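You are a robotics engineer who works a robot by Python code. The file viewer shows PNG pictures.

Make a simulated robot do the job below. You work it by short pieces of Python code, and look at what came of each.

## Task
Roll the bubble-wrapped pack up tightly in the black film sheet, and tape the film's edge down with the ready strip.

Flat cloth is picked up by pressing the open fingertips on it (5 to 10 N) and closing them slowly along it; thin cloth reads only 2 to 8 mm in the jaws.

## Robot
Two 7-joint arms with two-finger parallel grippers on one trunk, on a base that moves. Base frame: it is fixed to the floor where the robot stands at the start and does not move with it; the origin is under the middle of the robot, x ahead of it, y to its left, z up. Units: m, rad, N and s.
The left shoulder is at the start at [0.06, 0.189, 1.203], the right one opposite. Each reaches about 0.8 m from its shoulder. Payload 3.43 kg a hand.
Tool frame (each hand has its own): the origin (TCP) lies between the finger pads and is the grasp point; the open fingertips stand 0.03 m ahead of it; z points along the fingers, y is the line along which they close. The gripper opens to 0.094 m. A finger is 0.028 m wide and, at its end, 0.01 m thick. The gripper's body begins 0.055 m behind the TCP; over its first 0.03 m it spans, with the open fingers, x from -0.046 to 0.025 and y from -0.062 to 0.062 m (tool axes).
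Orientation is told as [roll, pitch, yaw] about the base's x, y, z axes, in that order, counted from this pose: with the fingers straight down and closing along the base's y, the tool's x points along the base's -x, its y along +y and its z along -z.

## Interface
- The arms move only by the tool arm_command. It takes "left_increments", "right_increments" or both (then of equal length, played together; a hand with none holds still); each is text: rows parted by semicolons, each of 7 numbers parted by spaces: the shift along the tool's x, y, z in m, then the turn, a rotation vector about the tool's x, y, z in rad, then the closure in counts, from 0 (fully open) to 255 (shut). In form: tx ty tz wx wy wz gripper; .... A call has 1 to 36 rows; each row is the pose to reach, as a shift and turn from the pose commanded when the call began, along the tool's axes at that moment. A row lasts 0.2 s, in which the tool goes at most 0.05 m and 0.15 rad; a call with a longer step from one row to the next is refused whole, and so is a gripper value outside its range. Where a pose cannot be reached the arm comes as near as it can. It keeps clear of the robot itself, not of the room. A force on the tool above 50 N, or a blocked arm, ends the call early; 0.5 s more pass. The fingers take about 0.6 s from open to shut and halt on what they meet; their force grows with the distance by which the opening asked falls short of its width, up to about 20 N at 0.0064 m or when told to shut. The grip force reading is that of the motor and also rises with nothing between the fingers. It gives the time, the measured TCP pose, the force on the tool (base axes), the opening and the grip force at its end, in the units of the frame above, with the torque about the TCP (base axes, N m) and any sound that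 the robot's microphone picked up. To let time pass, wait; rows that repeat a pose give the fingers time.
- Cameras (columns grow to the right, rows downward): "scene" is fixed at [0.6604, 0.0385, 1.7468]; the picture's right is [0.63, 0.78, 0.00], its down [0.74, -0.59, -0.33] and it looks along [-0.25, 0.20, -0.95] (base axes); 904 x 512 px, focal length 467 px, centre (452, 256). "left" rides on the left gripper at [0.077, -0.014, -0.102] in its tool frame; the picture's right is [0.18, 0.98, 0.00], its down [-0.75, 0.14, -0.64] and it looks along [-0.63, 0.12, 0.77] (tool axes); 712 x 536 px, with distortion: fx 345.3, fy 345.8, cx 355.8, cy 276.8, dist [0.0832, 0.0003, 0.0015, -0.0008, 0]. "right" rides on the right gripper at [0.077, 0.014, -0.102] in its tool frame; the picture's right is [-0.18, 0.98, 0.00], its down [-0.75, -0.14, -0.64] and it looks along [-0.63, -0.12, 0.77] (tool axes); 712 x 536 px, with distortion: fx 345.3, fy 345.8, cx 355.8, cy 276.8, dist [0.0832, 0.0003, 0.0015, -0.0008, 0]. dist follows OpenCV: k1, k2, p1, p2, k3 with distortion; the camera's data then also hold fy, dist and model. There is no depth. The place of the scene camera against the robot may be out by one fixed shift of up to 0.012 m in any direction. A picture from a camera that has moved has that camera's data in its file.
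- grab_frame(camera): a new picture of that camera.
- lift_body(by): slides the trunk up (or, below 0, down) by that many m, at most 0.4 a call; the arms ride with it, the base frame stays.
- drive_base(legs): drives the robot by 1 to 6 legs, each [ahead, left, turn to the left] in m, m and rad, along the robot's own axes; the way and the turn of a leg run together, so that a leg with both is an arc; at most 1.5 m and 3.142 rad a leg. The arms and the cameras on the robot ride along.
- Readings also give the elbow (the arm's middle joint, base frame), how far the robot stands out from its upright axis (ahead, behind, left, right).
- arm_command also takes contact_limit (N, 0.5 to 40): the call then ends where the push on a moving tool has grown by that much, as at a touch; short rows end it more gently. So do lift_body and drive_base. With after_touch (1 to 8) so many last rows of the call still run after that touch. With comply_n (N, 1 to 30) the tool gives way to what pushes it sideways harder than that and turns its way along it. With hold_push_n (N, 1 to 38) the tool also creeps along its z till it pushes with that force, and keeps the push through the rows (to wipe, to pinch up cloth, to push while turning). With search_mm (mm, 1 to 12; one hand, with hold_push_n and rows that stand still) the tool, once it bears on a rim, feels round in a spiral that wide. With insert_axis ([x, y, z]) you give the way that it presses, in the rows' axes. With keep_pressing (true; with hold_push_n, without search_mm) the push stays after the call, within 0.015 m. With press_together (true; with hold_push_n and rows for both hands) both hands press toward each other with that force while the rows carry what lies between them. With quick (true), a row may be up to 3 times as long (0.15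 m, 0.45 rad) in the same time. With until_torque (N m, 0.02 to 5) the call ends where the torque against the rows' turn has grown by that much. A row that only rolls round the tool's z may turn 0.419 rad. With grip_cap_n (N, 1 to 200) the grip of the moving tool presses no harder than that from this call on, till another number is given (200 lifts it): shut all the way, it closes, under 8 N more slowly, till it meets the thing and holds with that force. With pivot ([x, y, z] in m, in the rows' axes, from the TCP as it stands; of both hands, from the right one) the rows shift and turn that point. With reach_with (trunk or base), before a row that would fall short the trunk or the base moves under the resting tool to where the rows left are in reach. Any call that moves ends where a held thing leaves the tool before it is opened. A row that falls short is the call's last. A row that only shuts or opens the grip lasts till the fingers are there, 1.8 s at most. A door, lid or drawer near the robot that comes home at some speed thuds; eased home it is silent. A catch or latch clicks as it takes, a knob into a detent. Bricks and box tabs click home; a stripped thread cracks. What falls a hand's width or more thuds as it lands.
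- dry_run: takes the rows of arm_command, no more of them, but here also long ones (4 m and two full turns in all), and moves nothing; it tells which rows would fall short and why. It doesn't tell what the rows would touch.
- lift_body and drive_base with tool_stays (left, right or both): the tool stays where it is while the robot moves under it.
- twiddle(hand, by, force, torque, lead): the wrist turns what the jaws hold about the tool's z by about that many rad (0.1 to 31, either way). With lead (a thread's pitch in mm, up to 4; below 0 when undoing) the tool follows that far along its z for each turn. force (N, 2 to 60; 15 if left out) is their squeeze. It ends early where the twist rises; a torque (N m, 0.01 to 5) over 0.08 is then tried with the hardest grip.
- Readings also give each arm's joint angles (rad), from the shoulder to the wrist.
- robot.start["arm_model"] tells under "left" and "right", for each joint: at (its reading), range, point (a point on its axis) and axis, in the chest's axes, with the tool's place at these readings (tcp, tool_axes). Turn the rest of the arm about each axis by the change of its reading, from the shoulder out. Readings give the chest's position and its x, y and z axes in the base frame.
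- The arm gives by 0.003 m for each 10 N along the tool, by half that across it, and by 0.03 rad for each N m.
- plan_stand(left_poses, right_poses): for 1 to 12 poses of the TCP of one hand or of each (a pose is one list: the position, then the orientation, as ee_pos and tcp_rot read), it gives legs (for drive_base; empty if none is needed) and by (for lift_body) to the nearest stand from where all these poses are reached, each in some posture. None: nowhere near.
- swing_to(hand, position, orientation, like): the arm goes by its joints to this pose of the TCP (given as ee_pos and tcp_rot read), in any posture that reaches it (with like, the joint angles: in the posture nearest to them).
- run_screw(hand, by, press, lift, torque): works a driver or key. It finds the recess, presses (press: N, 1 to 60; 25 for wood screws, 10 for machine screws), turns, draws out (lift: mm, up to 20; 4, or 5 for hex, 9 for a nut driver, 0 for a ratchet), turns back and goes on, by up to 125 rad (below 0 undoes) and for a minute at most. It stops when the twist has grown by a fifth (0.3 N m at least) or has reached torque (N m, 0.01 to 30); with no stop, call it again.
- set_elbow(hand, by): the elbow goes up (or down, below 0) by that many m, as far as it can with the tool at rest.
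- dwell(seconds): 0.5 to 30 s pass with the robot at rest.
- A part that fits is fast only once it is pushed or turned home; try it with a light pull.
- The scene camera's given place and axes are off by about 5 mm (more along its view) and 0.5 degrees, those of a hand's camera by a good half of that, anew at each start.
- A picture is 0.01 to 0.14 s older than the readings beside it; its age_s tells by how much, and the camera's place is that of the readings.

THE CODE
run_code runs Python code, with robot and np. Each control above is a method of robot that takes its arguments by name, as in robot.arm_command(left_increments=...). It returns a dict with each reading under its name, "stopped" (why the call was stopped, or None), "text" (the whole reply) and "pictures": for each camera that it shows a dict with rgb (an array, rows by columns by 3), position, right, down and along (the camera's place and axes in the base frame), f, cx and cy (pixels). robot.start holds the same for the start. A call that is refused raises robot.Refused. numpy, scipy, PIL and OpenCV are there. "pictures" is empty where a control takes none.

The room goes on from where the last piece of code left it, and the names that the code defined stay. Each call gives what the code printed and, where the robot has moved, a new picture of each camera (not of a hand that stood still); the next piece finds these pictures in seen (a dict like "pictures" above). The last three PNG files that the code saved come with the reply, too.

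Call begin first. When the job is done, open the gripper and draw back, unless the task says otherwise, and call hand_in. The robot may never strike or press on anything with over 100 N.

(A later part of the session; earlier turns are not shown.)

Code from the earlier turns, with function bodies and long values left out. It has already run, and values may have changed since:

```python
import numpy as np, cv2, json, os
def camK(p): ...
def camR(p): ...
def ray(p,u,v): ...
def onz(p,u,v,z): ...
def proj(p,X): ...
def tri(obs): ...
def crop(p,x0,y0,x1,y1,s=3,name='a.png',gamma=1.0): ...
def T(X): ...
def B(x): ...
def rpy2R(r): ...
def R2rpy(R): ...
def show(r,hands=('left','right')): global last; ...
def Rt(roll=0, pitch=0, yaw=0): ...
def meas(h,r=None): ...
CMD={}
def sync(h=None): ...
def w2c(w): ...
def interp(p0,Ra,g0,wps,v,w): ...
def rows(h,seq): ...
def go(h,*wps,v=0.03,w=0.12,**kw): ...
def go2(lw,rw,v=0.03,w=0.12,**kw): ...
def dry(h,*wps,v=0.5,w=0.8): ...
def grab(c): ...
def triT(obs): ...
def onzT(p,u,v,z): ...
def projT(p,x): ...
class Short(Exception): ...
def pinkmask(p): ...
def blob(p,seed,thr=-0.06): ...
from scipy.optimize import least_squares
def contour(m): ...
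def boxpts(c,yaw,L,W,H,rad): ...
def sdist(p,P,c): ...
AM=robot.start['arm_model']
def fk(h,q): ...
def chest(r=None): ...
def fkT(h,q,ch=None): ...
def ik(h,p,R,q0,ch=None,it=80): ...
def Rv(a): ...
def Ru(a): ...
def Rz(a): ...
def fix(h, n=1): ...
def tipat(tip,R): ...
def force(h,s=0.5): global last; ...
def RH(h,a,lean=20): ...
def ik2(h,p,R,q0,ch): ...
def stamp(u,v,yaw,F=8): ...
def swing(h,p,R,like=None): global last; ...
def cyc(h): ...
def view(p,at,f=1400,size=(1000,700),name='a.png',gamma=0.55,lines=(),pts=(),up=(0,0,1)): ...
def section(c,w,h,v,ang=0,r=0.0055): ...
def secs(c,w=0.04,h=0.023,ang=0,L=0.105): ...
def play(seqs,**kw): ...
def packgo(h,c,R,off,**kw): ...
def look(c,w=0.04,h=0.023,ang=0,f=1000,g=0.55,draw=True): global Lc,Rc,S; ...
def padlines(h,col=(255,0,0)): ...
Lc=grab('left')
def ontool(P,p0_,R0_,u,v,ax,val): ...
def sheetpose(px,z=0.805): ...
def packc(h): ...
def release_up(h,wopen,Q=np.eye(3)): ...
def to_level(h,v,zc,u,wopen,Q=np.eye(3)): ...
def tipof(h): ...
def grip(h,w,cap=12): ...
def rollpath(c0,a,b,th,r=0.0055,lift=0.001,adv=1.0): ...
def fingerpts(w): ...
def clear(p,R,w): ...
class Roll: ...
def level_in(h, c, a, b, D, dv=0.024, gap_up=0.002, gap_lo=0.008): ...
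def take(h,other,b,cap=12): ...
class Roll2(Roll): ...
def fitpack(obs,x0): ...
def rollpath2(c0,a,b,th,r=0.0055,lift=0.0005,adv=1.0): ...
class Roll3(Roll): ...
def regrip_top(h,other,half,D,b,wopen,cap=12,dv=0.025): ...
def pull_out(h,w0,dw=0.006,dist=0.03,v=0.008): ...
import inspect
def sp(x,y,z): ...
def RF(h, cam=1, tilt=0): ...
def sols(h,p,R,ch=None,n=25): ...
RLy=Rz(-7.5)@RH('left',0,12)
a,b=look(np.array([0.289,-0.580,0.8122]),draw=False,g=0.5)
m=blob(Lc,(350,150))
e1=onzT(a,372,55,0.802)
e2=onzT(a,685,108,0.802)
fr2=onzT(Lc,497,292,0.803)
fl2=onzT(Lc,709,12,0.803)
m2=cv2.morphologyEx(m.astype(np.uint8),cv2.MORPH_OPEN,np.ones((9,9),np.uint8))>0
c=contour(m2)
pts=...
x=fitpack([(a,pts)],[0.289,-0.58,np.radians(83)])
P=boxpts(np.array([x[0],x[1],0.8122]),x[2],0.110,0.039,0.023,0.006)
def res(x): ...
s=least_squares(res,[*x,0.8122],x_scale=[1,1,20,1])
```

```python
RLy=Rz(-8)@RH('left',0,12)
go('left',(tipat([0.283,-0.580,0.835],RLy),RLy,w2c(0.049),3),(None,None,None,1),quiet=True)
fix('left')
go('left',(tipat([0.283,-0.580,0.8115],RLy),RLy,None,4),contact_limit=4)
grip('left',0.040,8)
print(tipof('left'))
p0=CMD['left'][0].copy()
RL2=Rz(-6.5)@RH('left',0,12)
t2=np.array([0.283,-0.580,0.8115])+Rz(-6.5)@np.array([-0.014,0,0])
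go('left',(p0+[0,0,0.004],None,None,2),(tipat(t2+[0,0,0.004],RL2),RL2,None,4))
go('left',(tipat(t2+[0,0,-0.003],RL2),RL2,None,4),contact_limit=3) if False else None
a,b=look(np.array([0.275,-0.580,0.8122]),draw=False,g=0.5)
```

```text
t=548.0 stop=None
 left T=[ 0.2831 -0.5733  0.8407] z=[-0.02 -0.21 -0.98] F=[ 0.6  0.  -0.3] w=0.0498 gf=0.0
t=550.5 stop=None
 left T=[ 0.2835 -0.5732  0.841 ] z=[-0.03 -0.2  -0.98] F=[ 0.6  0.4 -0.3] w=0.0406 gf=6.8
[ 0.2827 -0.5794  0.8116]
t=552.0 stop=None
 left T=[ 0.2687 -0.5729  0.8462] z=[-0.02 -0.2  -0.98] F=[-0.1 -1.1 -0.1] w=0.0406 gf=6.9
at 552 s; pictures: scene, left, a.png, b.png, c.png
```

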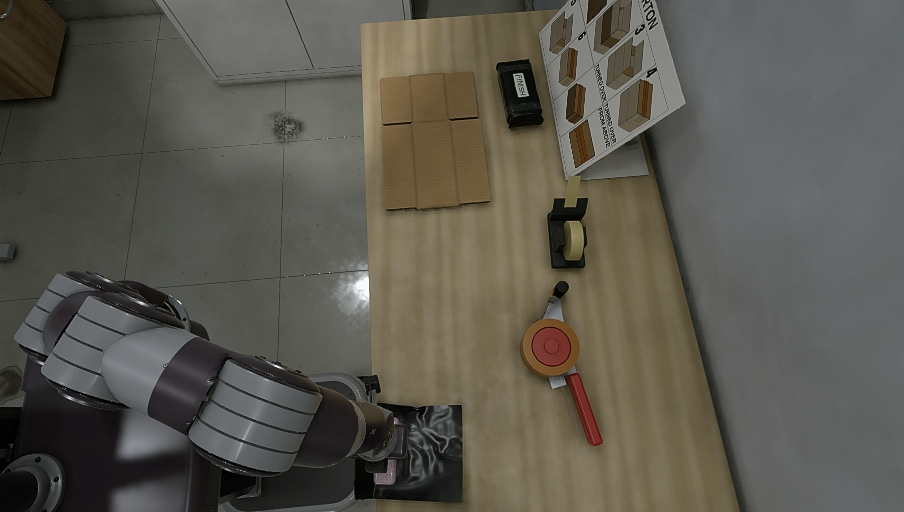

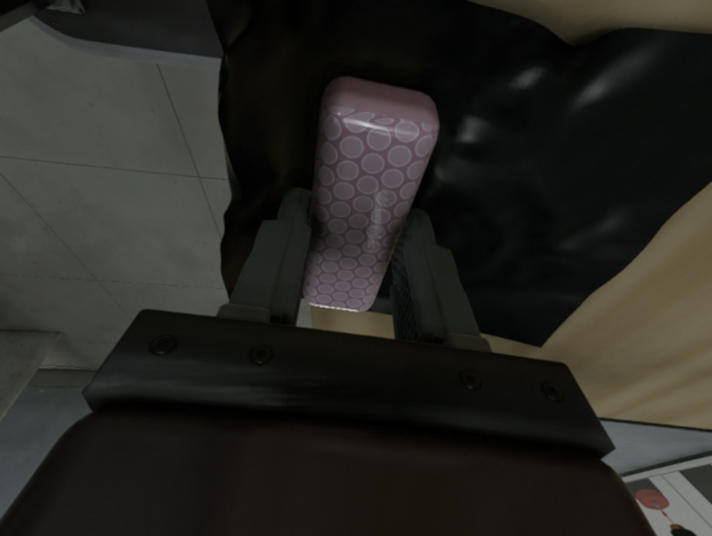

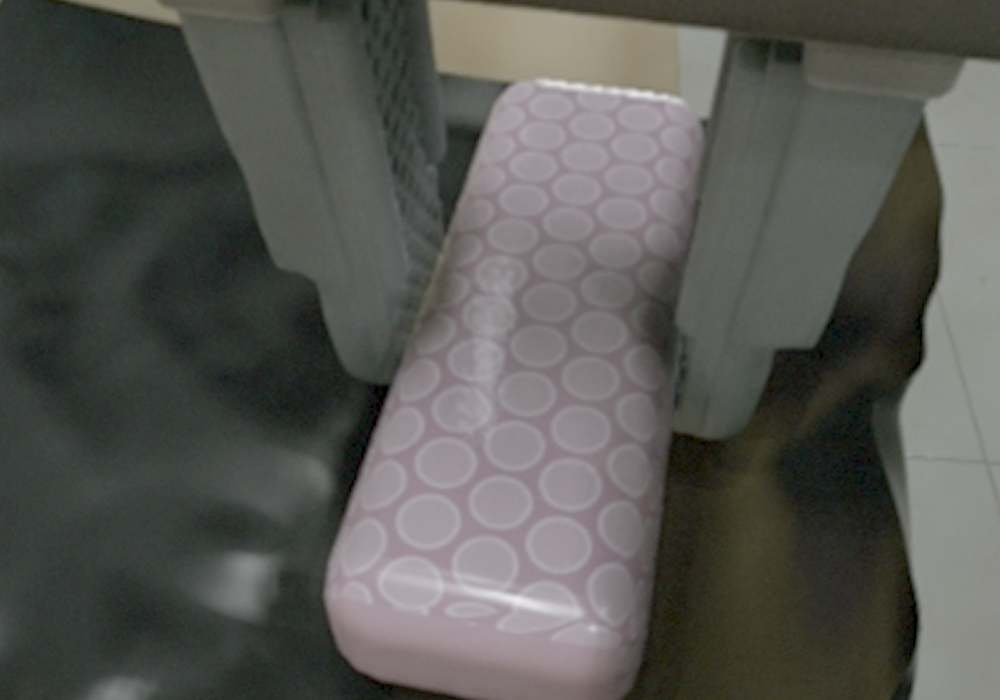

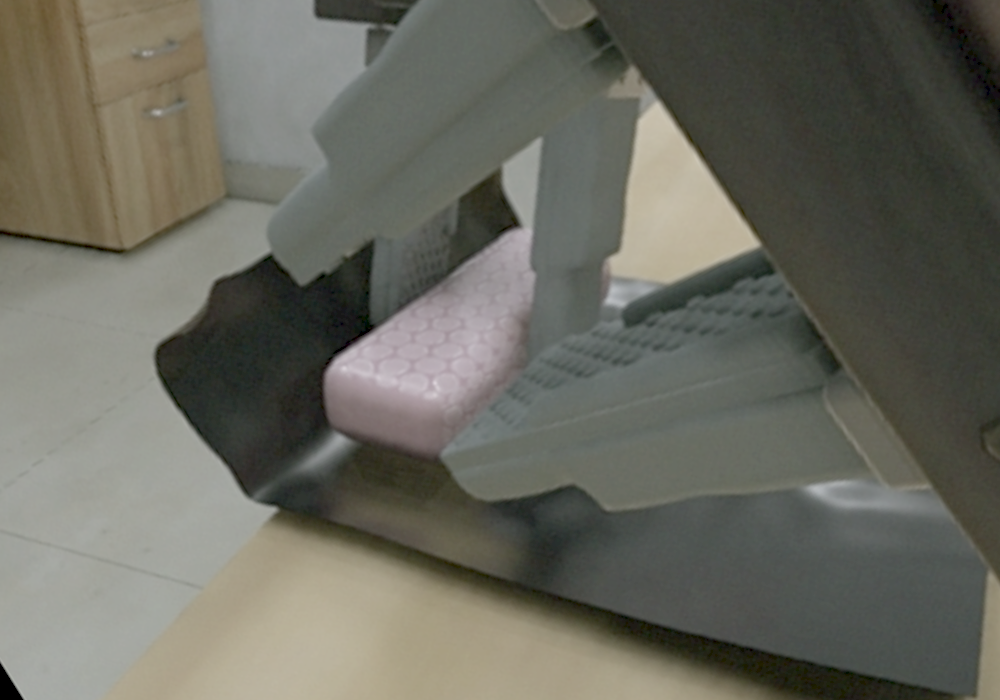

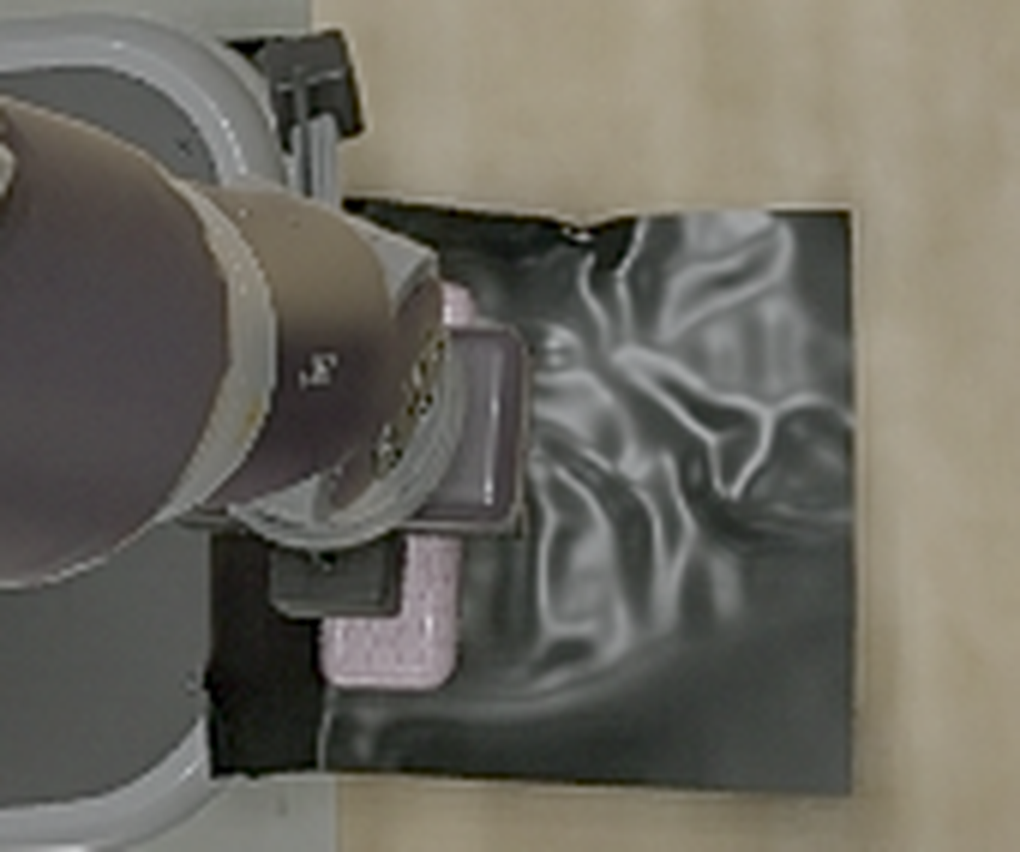

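```python
ff=sp(459,640,0.820); fe=sp(851,640,0.803); print('tail',np.linalg.norm((fe-ff)[:2]))
p,R=CMD['left']
try: go('left',(p+[0,0,-0.012],None,None,6),contact_limit=4)
except Short: pass
sync('left'); print(tipof('left'),force('left'))
tp=tipof('left'); RL3=RH('left',0,12)
dry('left',(tipat([0.254,-0.578,tp[2]],RL3),RL3))
```

```text
tail 0.11834862171709513
  >>  | stopped in row 5 (left hand): touch
t=553.5 stop=stopped in row 5 (left hand): touch
 left T=[ 0.2689 -0.5715  0.8388] z=[-0.02 -0.21 -0.98] F=[ 1.2  0.7 -0.5] w=0.0406 gf=6.8
[ 0.2684 -0.5779  0.8095] [-0.7237  0.3554 -0.1   ]
every row is in reach
at 554 s; pictures: scene, left
```

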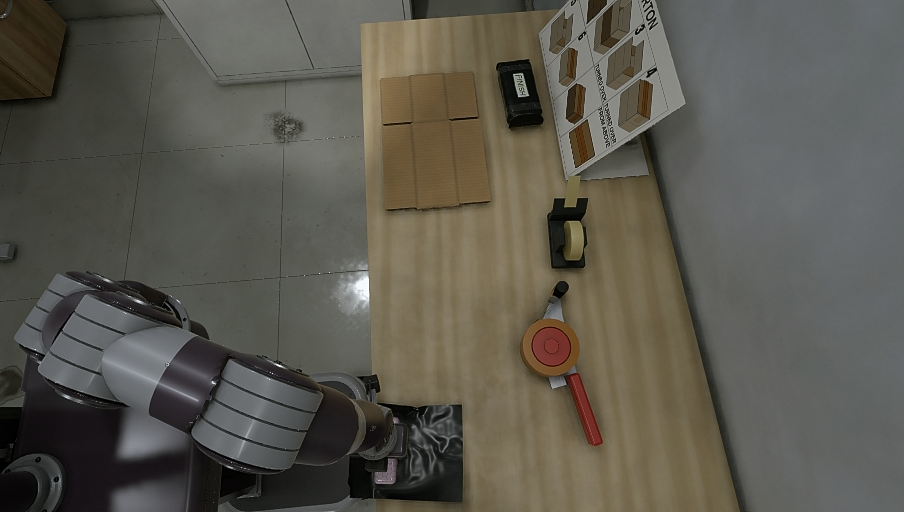

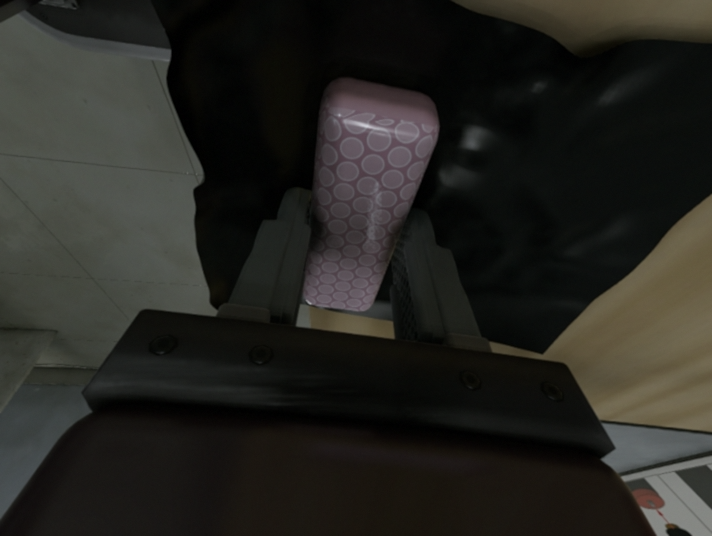

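```python
p,R=CMD['left']; d=Rz(-6.5)@np.array([-0.0045,0,0])
go('left',(p+[0,0,0.005],None,None,2),(p+d+[0,0,0.005],None,None,2),(p+d+[0,0,0.0005],None,None,2))
go('left',(None,None,None,4),hold_push_n=4)
sync('left'); tp=tipof('left'); print(tp)
S=grab('scene'); crop(S,320,370,490,512,6,'d.png',0.6)
go('left',(tipat([0.255,-0.578,tp[2]-0.001],RL3),RL3,None,8),hold_push_n=4)
sync('left'); print(tipof('left'))
a,b=look(np.array([0.255,-0.580,0.8122]),draw=False,g=0.5)
```

```text
t=555.6 stop=None
 left T=[ 0.2643 -0.5707  0.8408] z=[-0.02 -0.21 -0.98] F=[ 0.2  0.  -1.2] w=0.0406 gf=6.6
t=556.6 stop=None
 left T=[ 0.2641 -0.5717  0.8392] z=[-0.02 -0.21 -0.98] F=[-1.5 -0.5  5.7] w=0.0406 gf=7.2
[ 0.2636 -0.5781  0.8099]
t=559.2 stop=None
 left T=[ 0.2557 -0.5712  0.8392] z=[-0.   -0.2  -0.98] F=[0.1 0.3 3.1] w=0.0406 gf=6.7
[ 0.2557 -0.5774  0.8098]
at 559 s; pictures: scene, left, a.png, b.png, c.png
```

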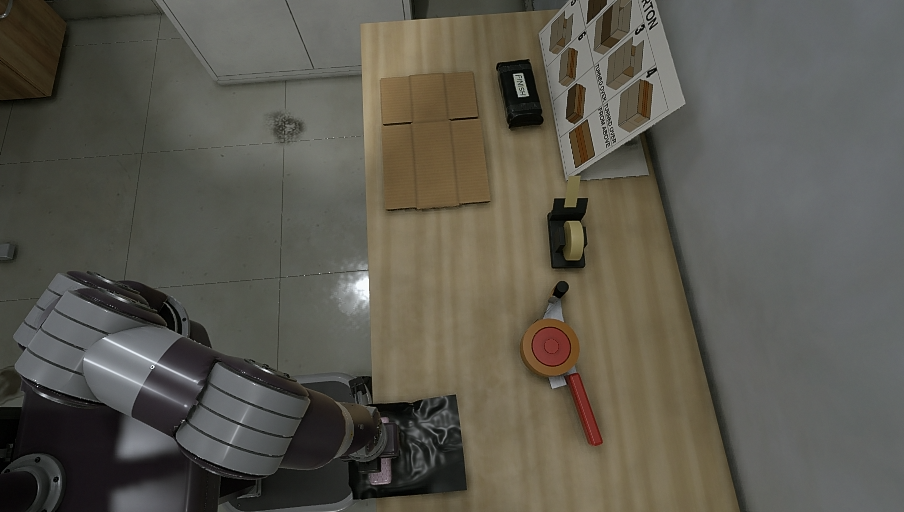

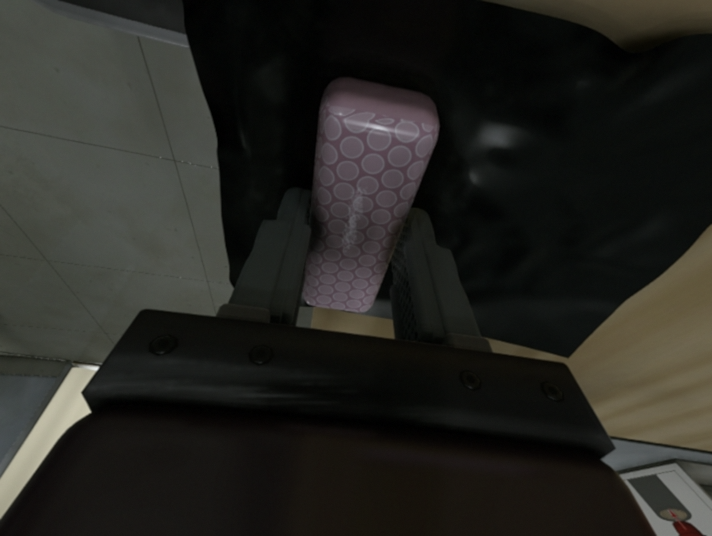

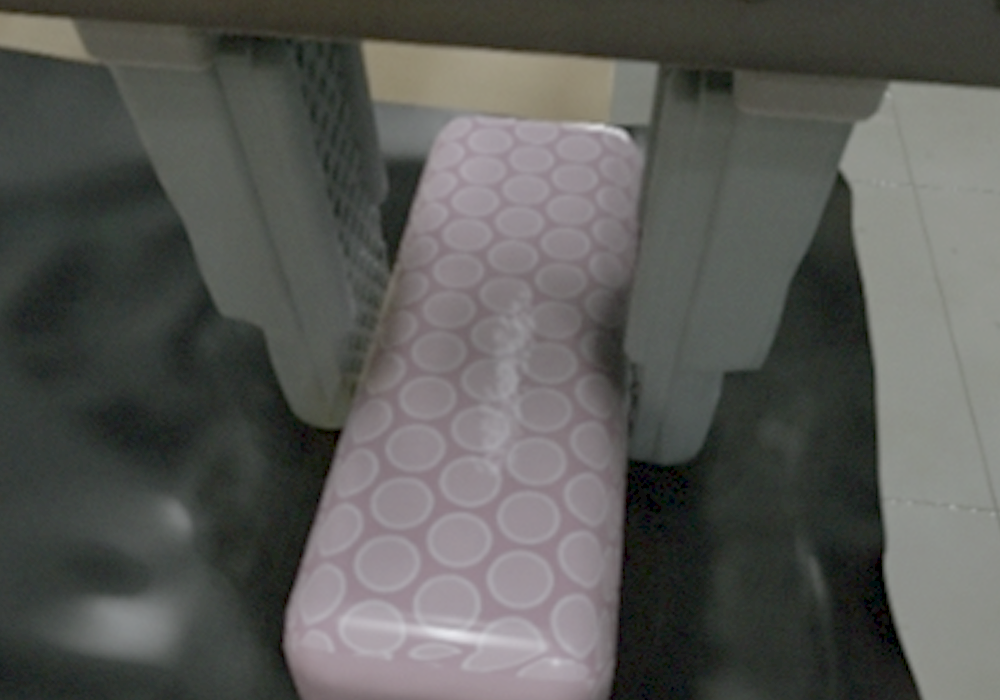

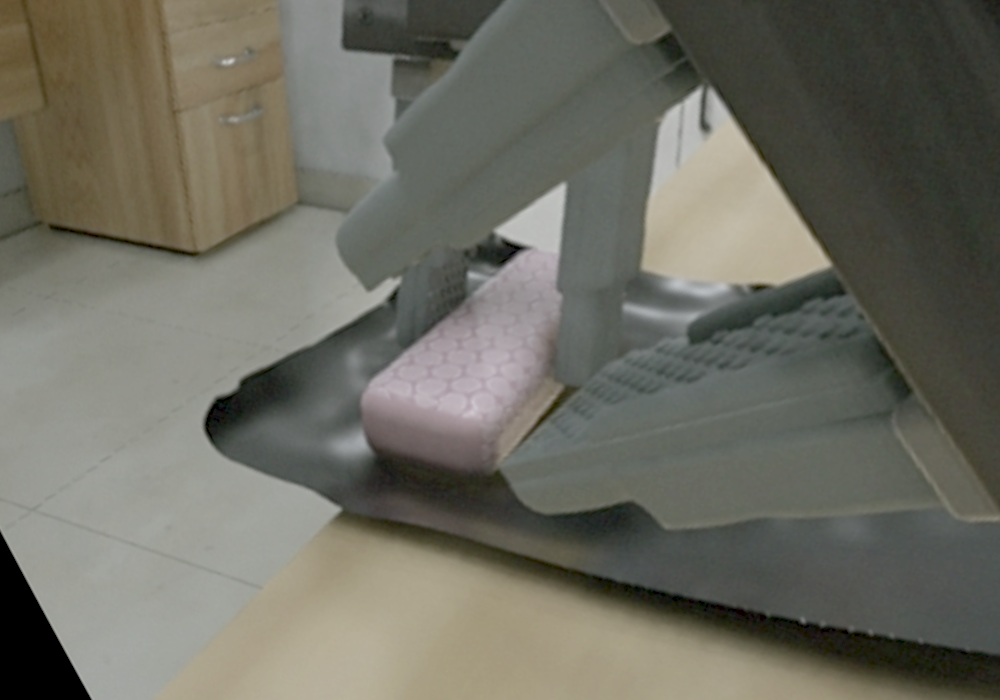

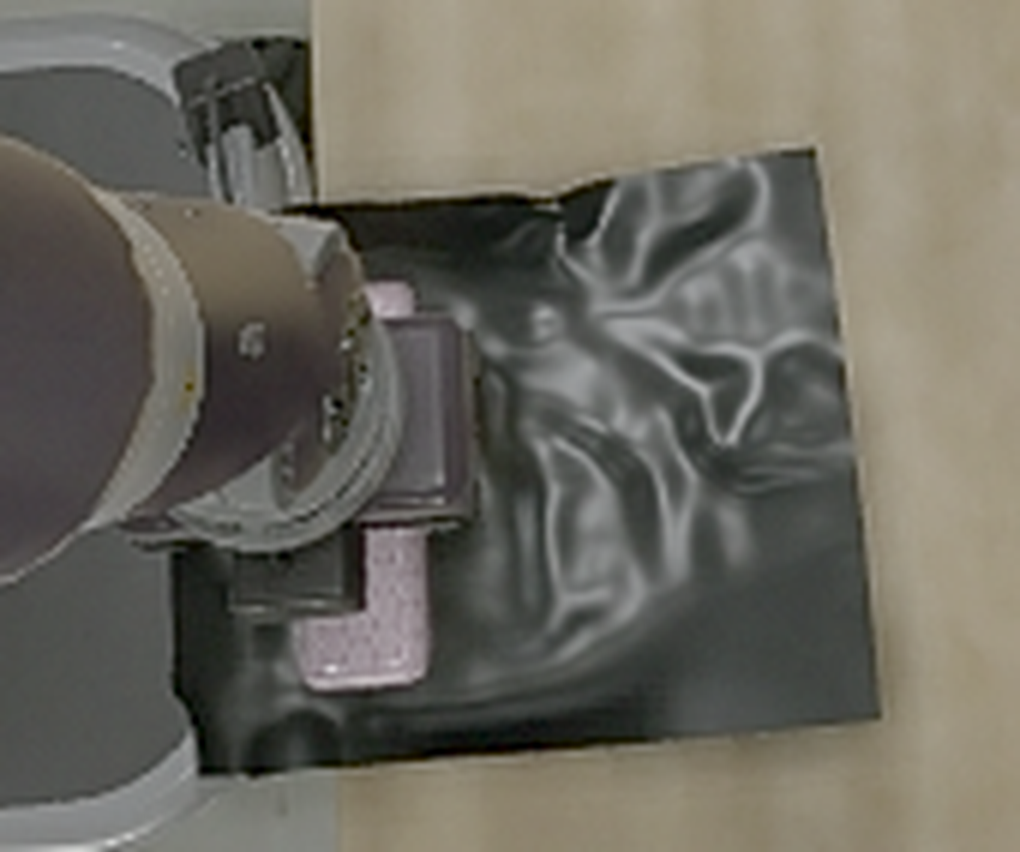

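```python
A_,B_=sp(815,147,0.802),sp(881,717,0.805); print(A_,B_)
for q in ((412,300),(425,560),(428,650)):
    P_=sp(*q,0.817); d=(A_-B_)[:2]; d/=np.linalg.norm(d); print(P_, (B_-P_)[:2]@np.array([d[1],-d[0]]))
print('near edge',sp(172,600,0.812),sp(198,772,0.812))
print('ends',sp(390,282,0.818),sp(370,689,0.818),'sheet sides',sp(390,205,0.805),sp(375,765,0.805))
```

```text
[ 0.4089 -0.4883  0.802 ] [ 0.4145 -0.6555  0.805 ]
[ 0.2789 -0.5242  0.817 ] 0.1310786120032377
[ 0.2799 -0.5993  0.817 ] 0.1326066314323163
[ 0.2798 -0.6242  0.817 ] 0.13356545041941034
near edge [ 0.2019 -0.6044  0.812 ] [ 0.2091 -0.6522  0.812 ]
ends [ 0.2724 -0.5183  0.818 ] [ 0.2621 -0.6333  0.818 ] sheet sides [ 0.2715 -0.4948  0.805 ] [ 0.261  -0.6557  0.805 ]
at 559 s; pictures: none, as the robot has not moved
```

```python
RL4=Rz(1.2)@RH('left',0,12)
p,R=CMD['left']
go('left',(p+[0,0,0.006],None,None,2),(tipat([0.268,-0.5765,0.816],RL4),RL4,None,3),(tipat([0.268,-0.5765,0.8105],RL4),RL4,None,3))
print(tipof('left'))
go('left',(None,None,w2c(0.047),3),(CMD['left'][0]+[0,0,0.05],None,None,4),grip_cap_n=200)
go('left',(CMD['left'][0]+[0,0.03,0.03],RH('left',0,18),255,4))
a,b=look(np.array([0.268,-0.580,0.8122]),draw=False,g=0.5,f=800)
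```

```text
t=563.0 stop=None
 left T=[ 0.2675 -0.5701  0.8405] z=[ 0.01 -0.21 -0.98] F=[-0.3 -0.4  0.8] w=0.0406 gf=6.8
[ 0.2677 -0.5763  0.8112]
t=565.3 stop=None
 left T=[ 0.267  -0.5704  0.8897] z=[ 0.   -0.2  -0.98] F=[-0.4 -0.1  0.3] w=0.0468 gf=0.1
t=566.7 stop=None
 left T=[ 0.2675 -0.5396  0.9181] z=[-0.   -0.31 -0.95] F=[-0.7  0.3 -0.8] w=0.0000 gf=15.3
at 567 s; pictures: scene, left, a.png, b.png, c.png
```

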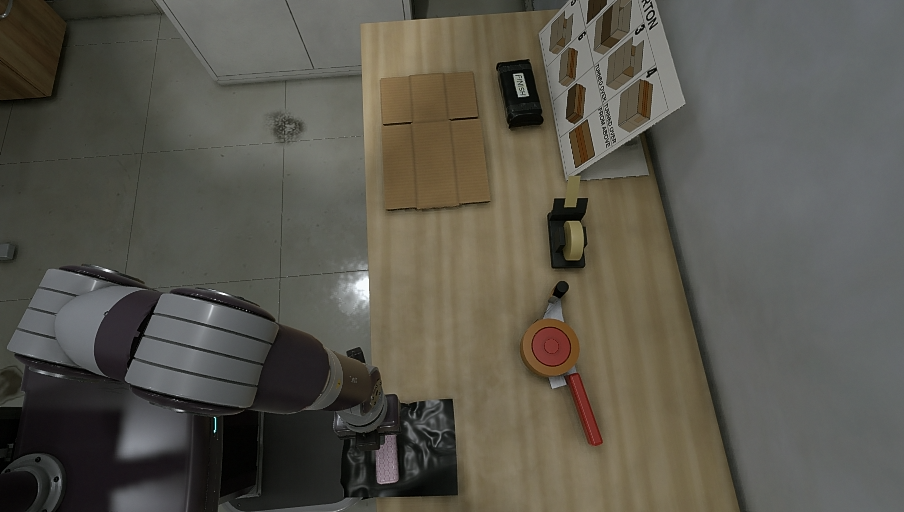

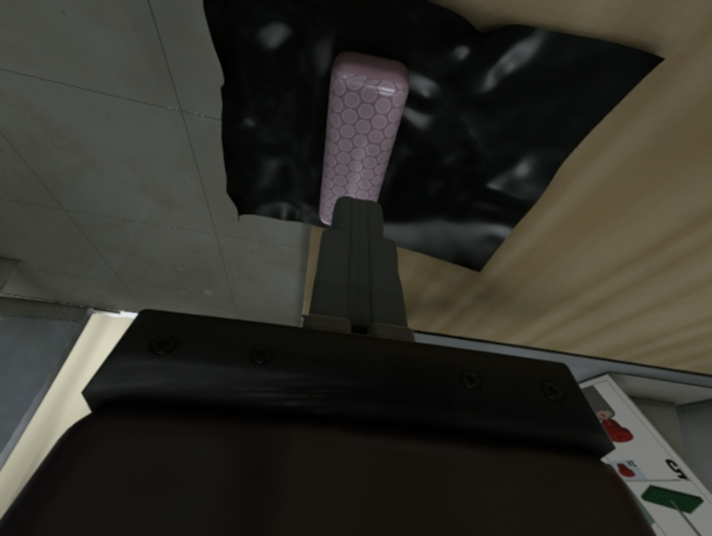

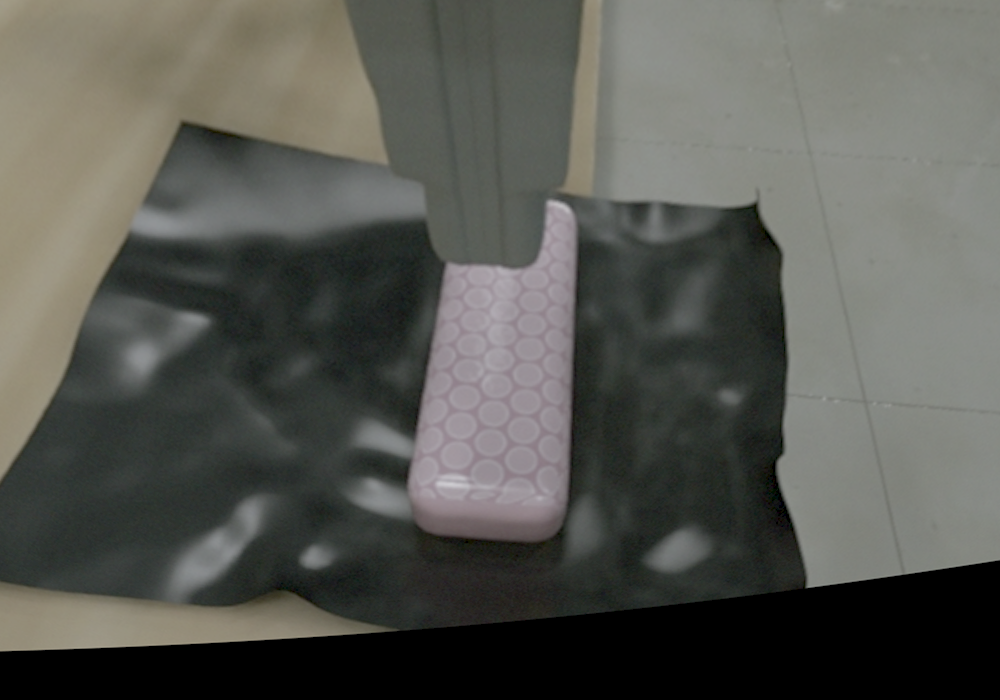

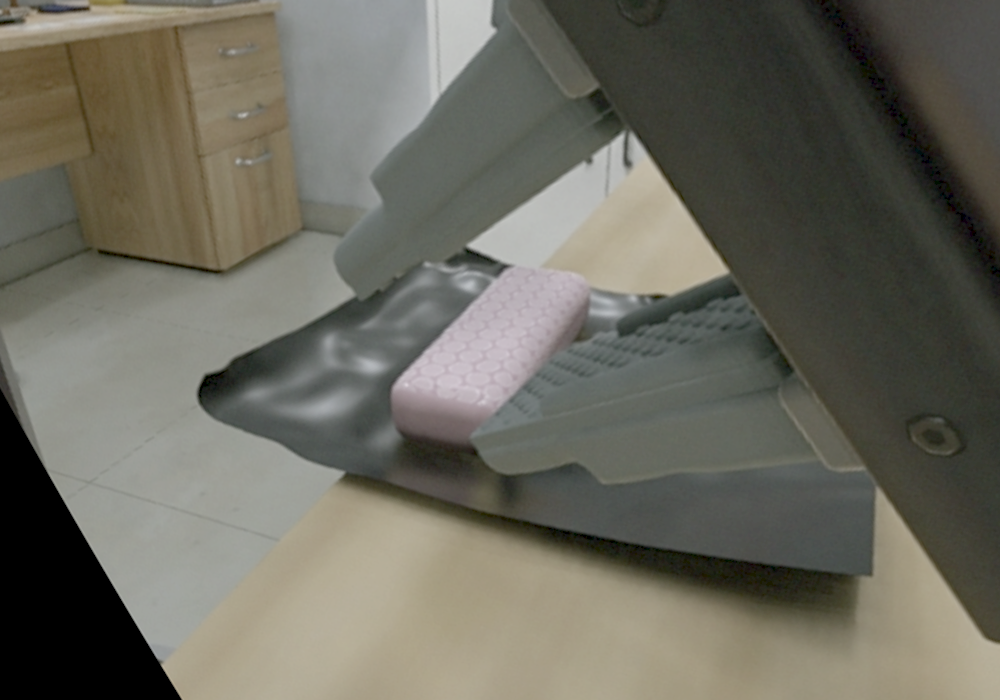

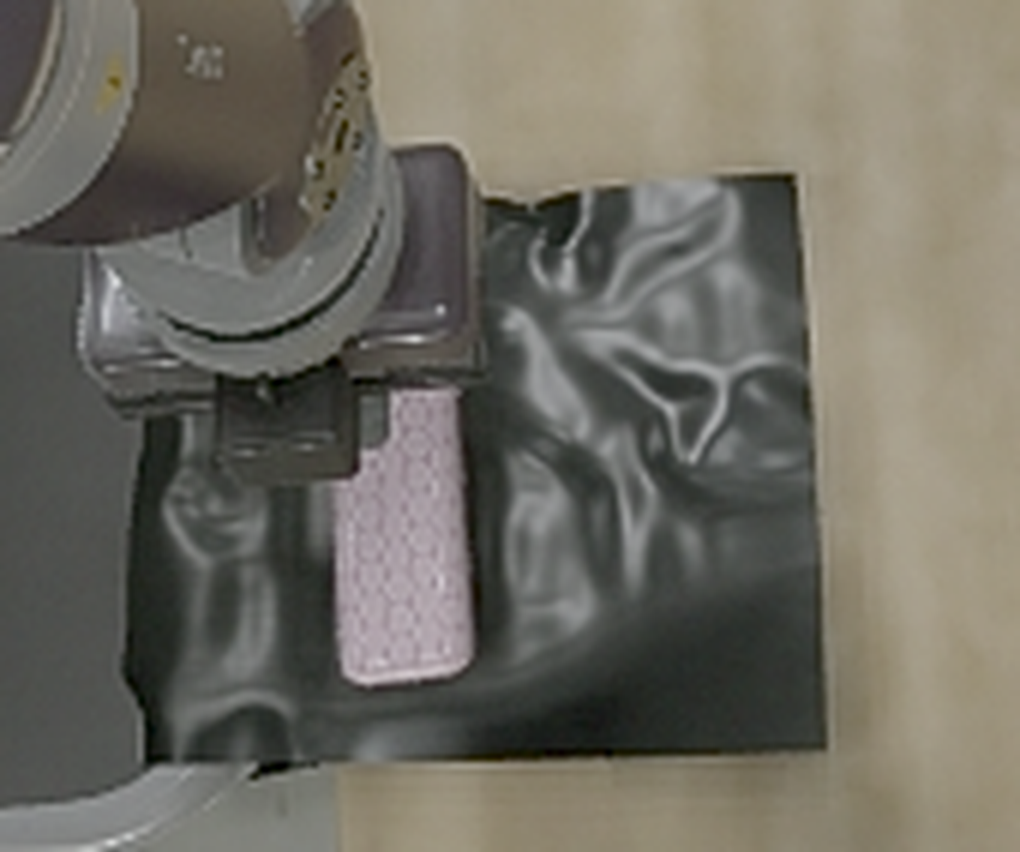

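```python
A_,B_=sp(793,175,0.802),sp(827,749,0.806); print(A_,B_, 'yaw',np.degrees(np.arctan2(-(A_-B_)[0],(A_-B_)[1])))
for q in ((459,400),(473,640)):
    P_=sp(*q,0.817); d=(A_-B_)[:2]; d/=np.linalg.norm(d); print(P_, (B_-P_)[:2]@np.array([d[1],-d[0]]))
RRp=RH('right',30,25)
sync()
go('right',(tipat([0.365,-0.66,0.87],RRp),RRp,255,4),(tipat([0.368,-0.595,0.83],RRp),RRp,None,3),(None,None,None,1))
fix('right')
try: go('right',(tipat([0.368,-0.595,0.80],RRp),RRp,None,10),contact_limit=3)
except Short: pass
sync('right'); print(tipof('right'))
go('right',(CMD['right'][0]+[0,0,-0.0008],None,None,2))
a,b=look(np.array([0.29,-0.580,0.8122]),draw=False,g=0.5,f=800)
```

```text
[ 0.4011 -0.4964  0.802 ] [ 0.3974 -0.6627  0.806 ] yaw -1.277836364118308
[ 0.2923 -0.5547  0.817 ] 0.10745735022065732
[ 0.2934 -0.6226  0.817 ] 0.10479261451330062
t=568.6 stop=None
 right T=[ 0.38   -0.6063  0.8534] z=[-0.45  0.42 -0.79] F=[ 0.1 -0.5  0.5] w=0.0000 gf=16.0
  >>  | stopped in row 8 (right hand): touch
t=571.6 stop=stopped in row 8 (right hand): touch
 right T=[ 0.3828 -0.6077  0.8348] z=[-0.45  0.42 -0.79] F=[ 0.8 -1.3  1.2] w=0.0000 gf=15.6
[ 0.3693 -0.5949  0.8112]
t=572.1 stop=None
 right T=[ 0.3827 -0.6076  0.8348] z=[-0.45  0.42 -0.79] F=[ 0.8 -0.8  0.5] w=0.0000 gf=15.6
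at 572 s; pictures: scene, right, a.png, b.png, c.png
```

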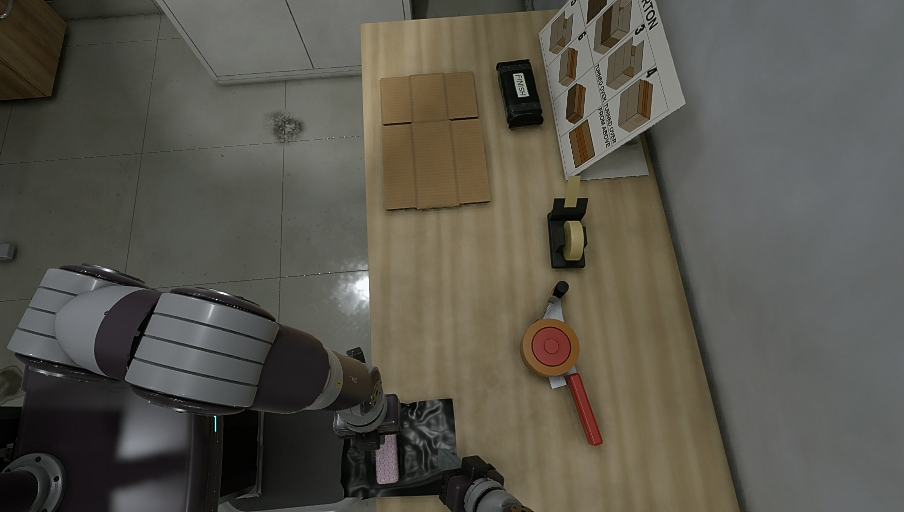

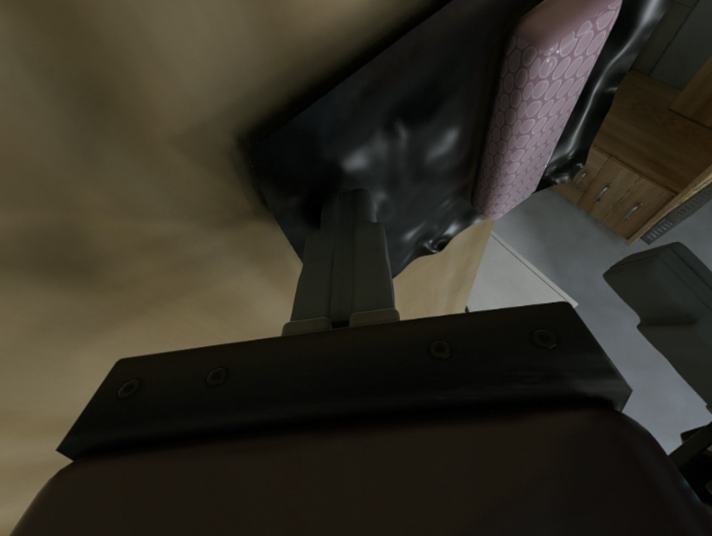

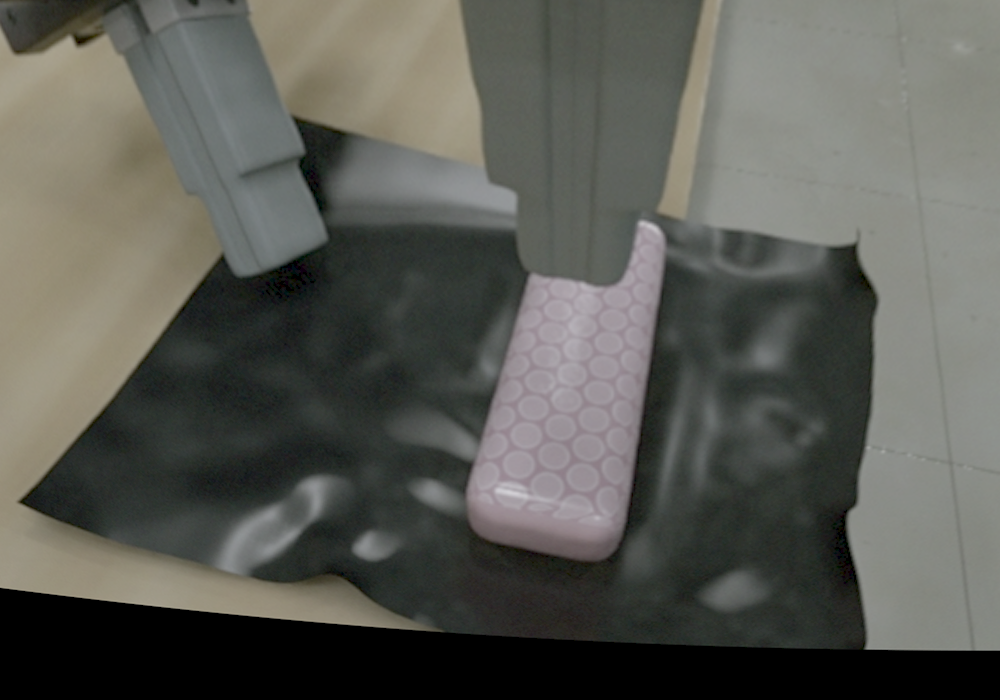

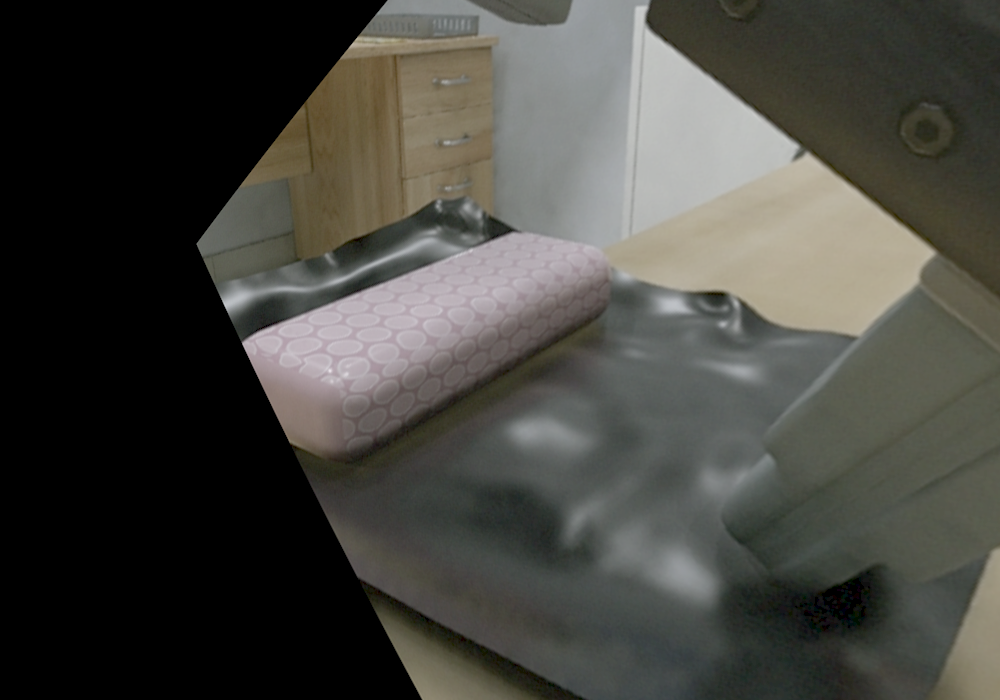

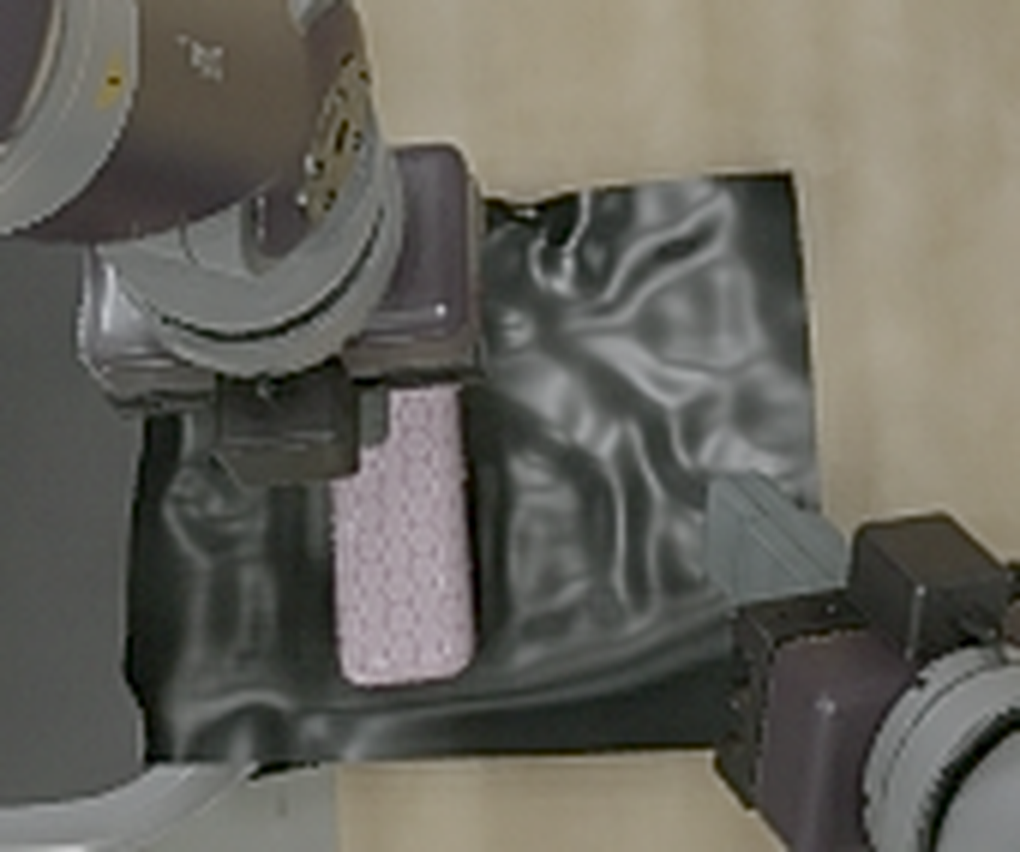

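```python
RL4=Rz(1.0)@RH('left',0,12); RL5=Rz(-1.5)@RH('left',0,12)
go('left',(tipat([0.2685,-0.5765,0.85],RL4),RL4,w2c(0.049),4),(tipat([0.2685,-0.5765,0.835],RL4),RL4,None,2),(None,None,None,1),quiet=True)
fix('left')
sync('right'); ax=CMD['right'][1].T@np.array([0,0,-1.])
go('right',(None,None,None,3),hold_push_n=4,keep_pressing=True,insert_axis=[float(x) for x in ax])
go('left',(tipat([0.2685,-0.5765,0.8125],RL4),RL4,None,4))
grip('left',0.040,8)
p,R=CMD['left']
go('left',(p+[0,0,0.004],None,None,2),(tipat([0.257,-0.5765,0.8165],RL5),RL5,None,3),(tipat([0.257,-0.5765,0.812],RL5),RL5,None,2),(None,None,None,1))
print(tipof('left'))
go('left',(None,None,w2c(0.047),3),(CMD['left'][0]+[0,0,0.04],None,None,3),grip_cap_n=200)
go('left',(CMD['left'][0]+[0,0.03,0.03],RH('left',0,18),255,4))
sync('right'); go('right',(CMD['right'][0]+[0,0,0.02],None,None,3),(CMD['right'][0]+[0,-0.05,0.05],None,None,3))
a,b=look(np.array([0.268,-0.580,0.8122]),draw=False,g=0.5,f=800)
```

```text
t=575.0 stop=None
 right T=[ 0.3827 -0.6076  0.8347] z=[-0.45  0.43 -0.78] F=[-0.5 -0.1  2.5] w=0.0000 gf=15.9
t=576.1 stop=None
 left T=[ 0.2676 -0.5711  0.8412] z=[ 0.   -0.21 -0.98] F=[-0.2 -0.3 -0.6] w=0.0490 gf=0.0
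t=578.3 stop=None
 left T=[ 0.269  -0.5703  0.8428] z=[ 0.01 -0.2  -0.98] F=[-0.7 -0.   2.7] w=0.0400 gf=6.8
t=580.0 stop=None
 left T=[ 0.2575 -0.5719  0.8416] z=[-0.   -0.21 -0.98] F=[-0.3 -0.2  3.2] w=0.0400 gf=7.4
[ 0.2574 -0.5781  0.8123]
t=582.6 stop=None
 left T=[ 0.2561 -0.571   0.8815] z=[-0.   -0.21 -0.98] F=[-0.2 -0.8 -0.8] w=0.0473 gf=0.0
t=583.9 stop=None
 left T=[ 0.257  -0.5402  0.9121] z=[ 0.   -0.31 -0.95] F=[ 0.5  1.1 -1.2] w=0.0000 gf=14.4
  !! right off by 0.0040
t=585.5 stop=None
 right T=[ 0.3799 -0.6589  0.8828] z=[-0.45  0.43 -0.78] F=[ 0.3 -1.1  0.4] w=0.0000 gf=15.7
at 586 s; pictures: scene, right, left, a.png, b.png, c.png
```

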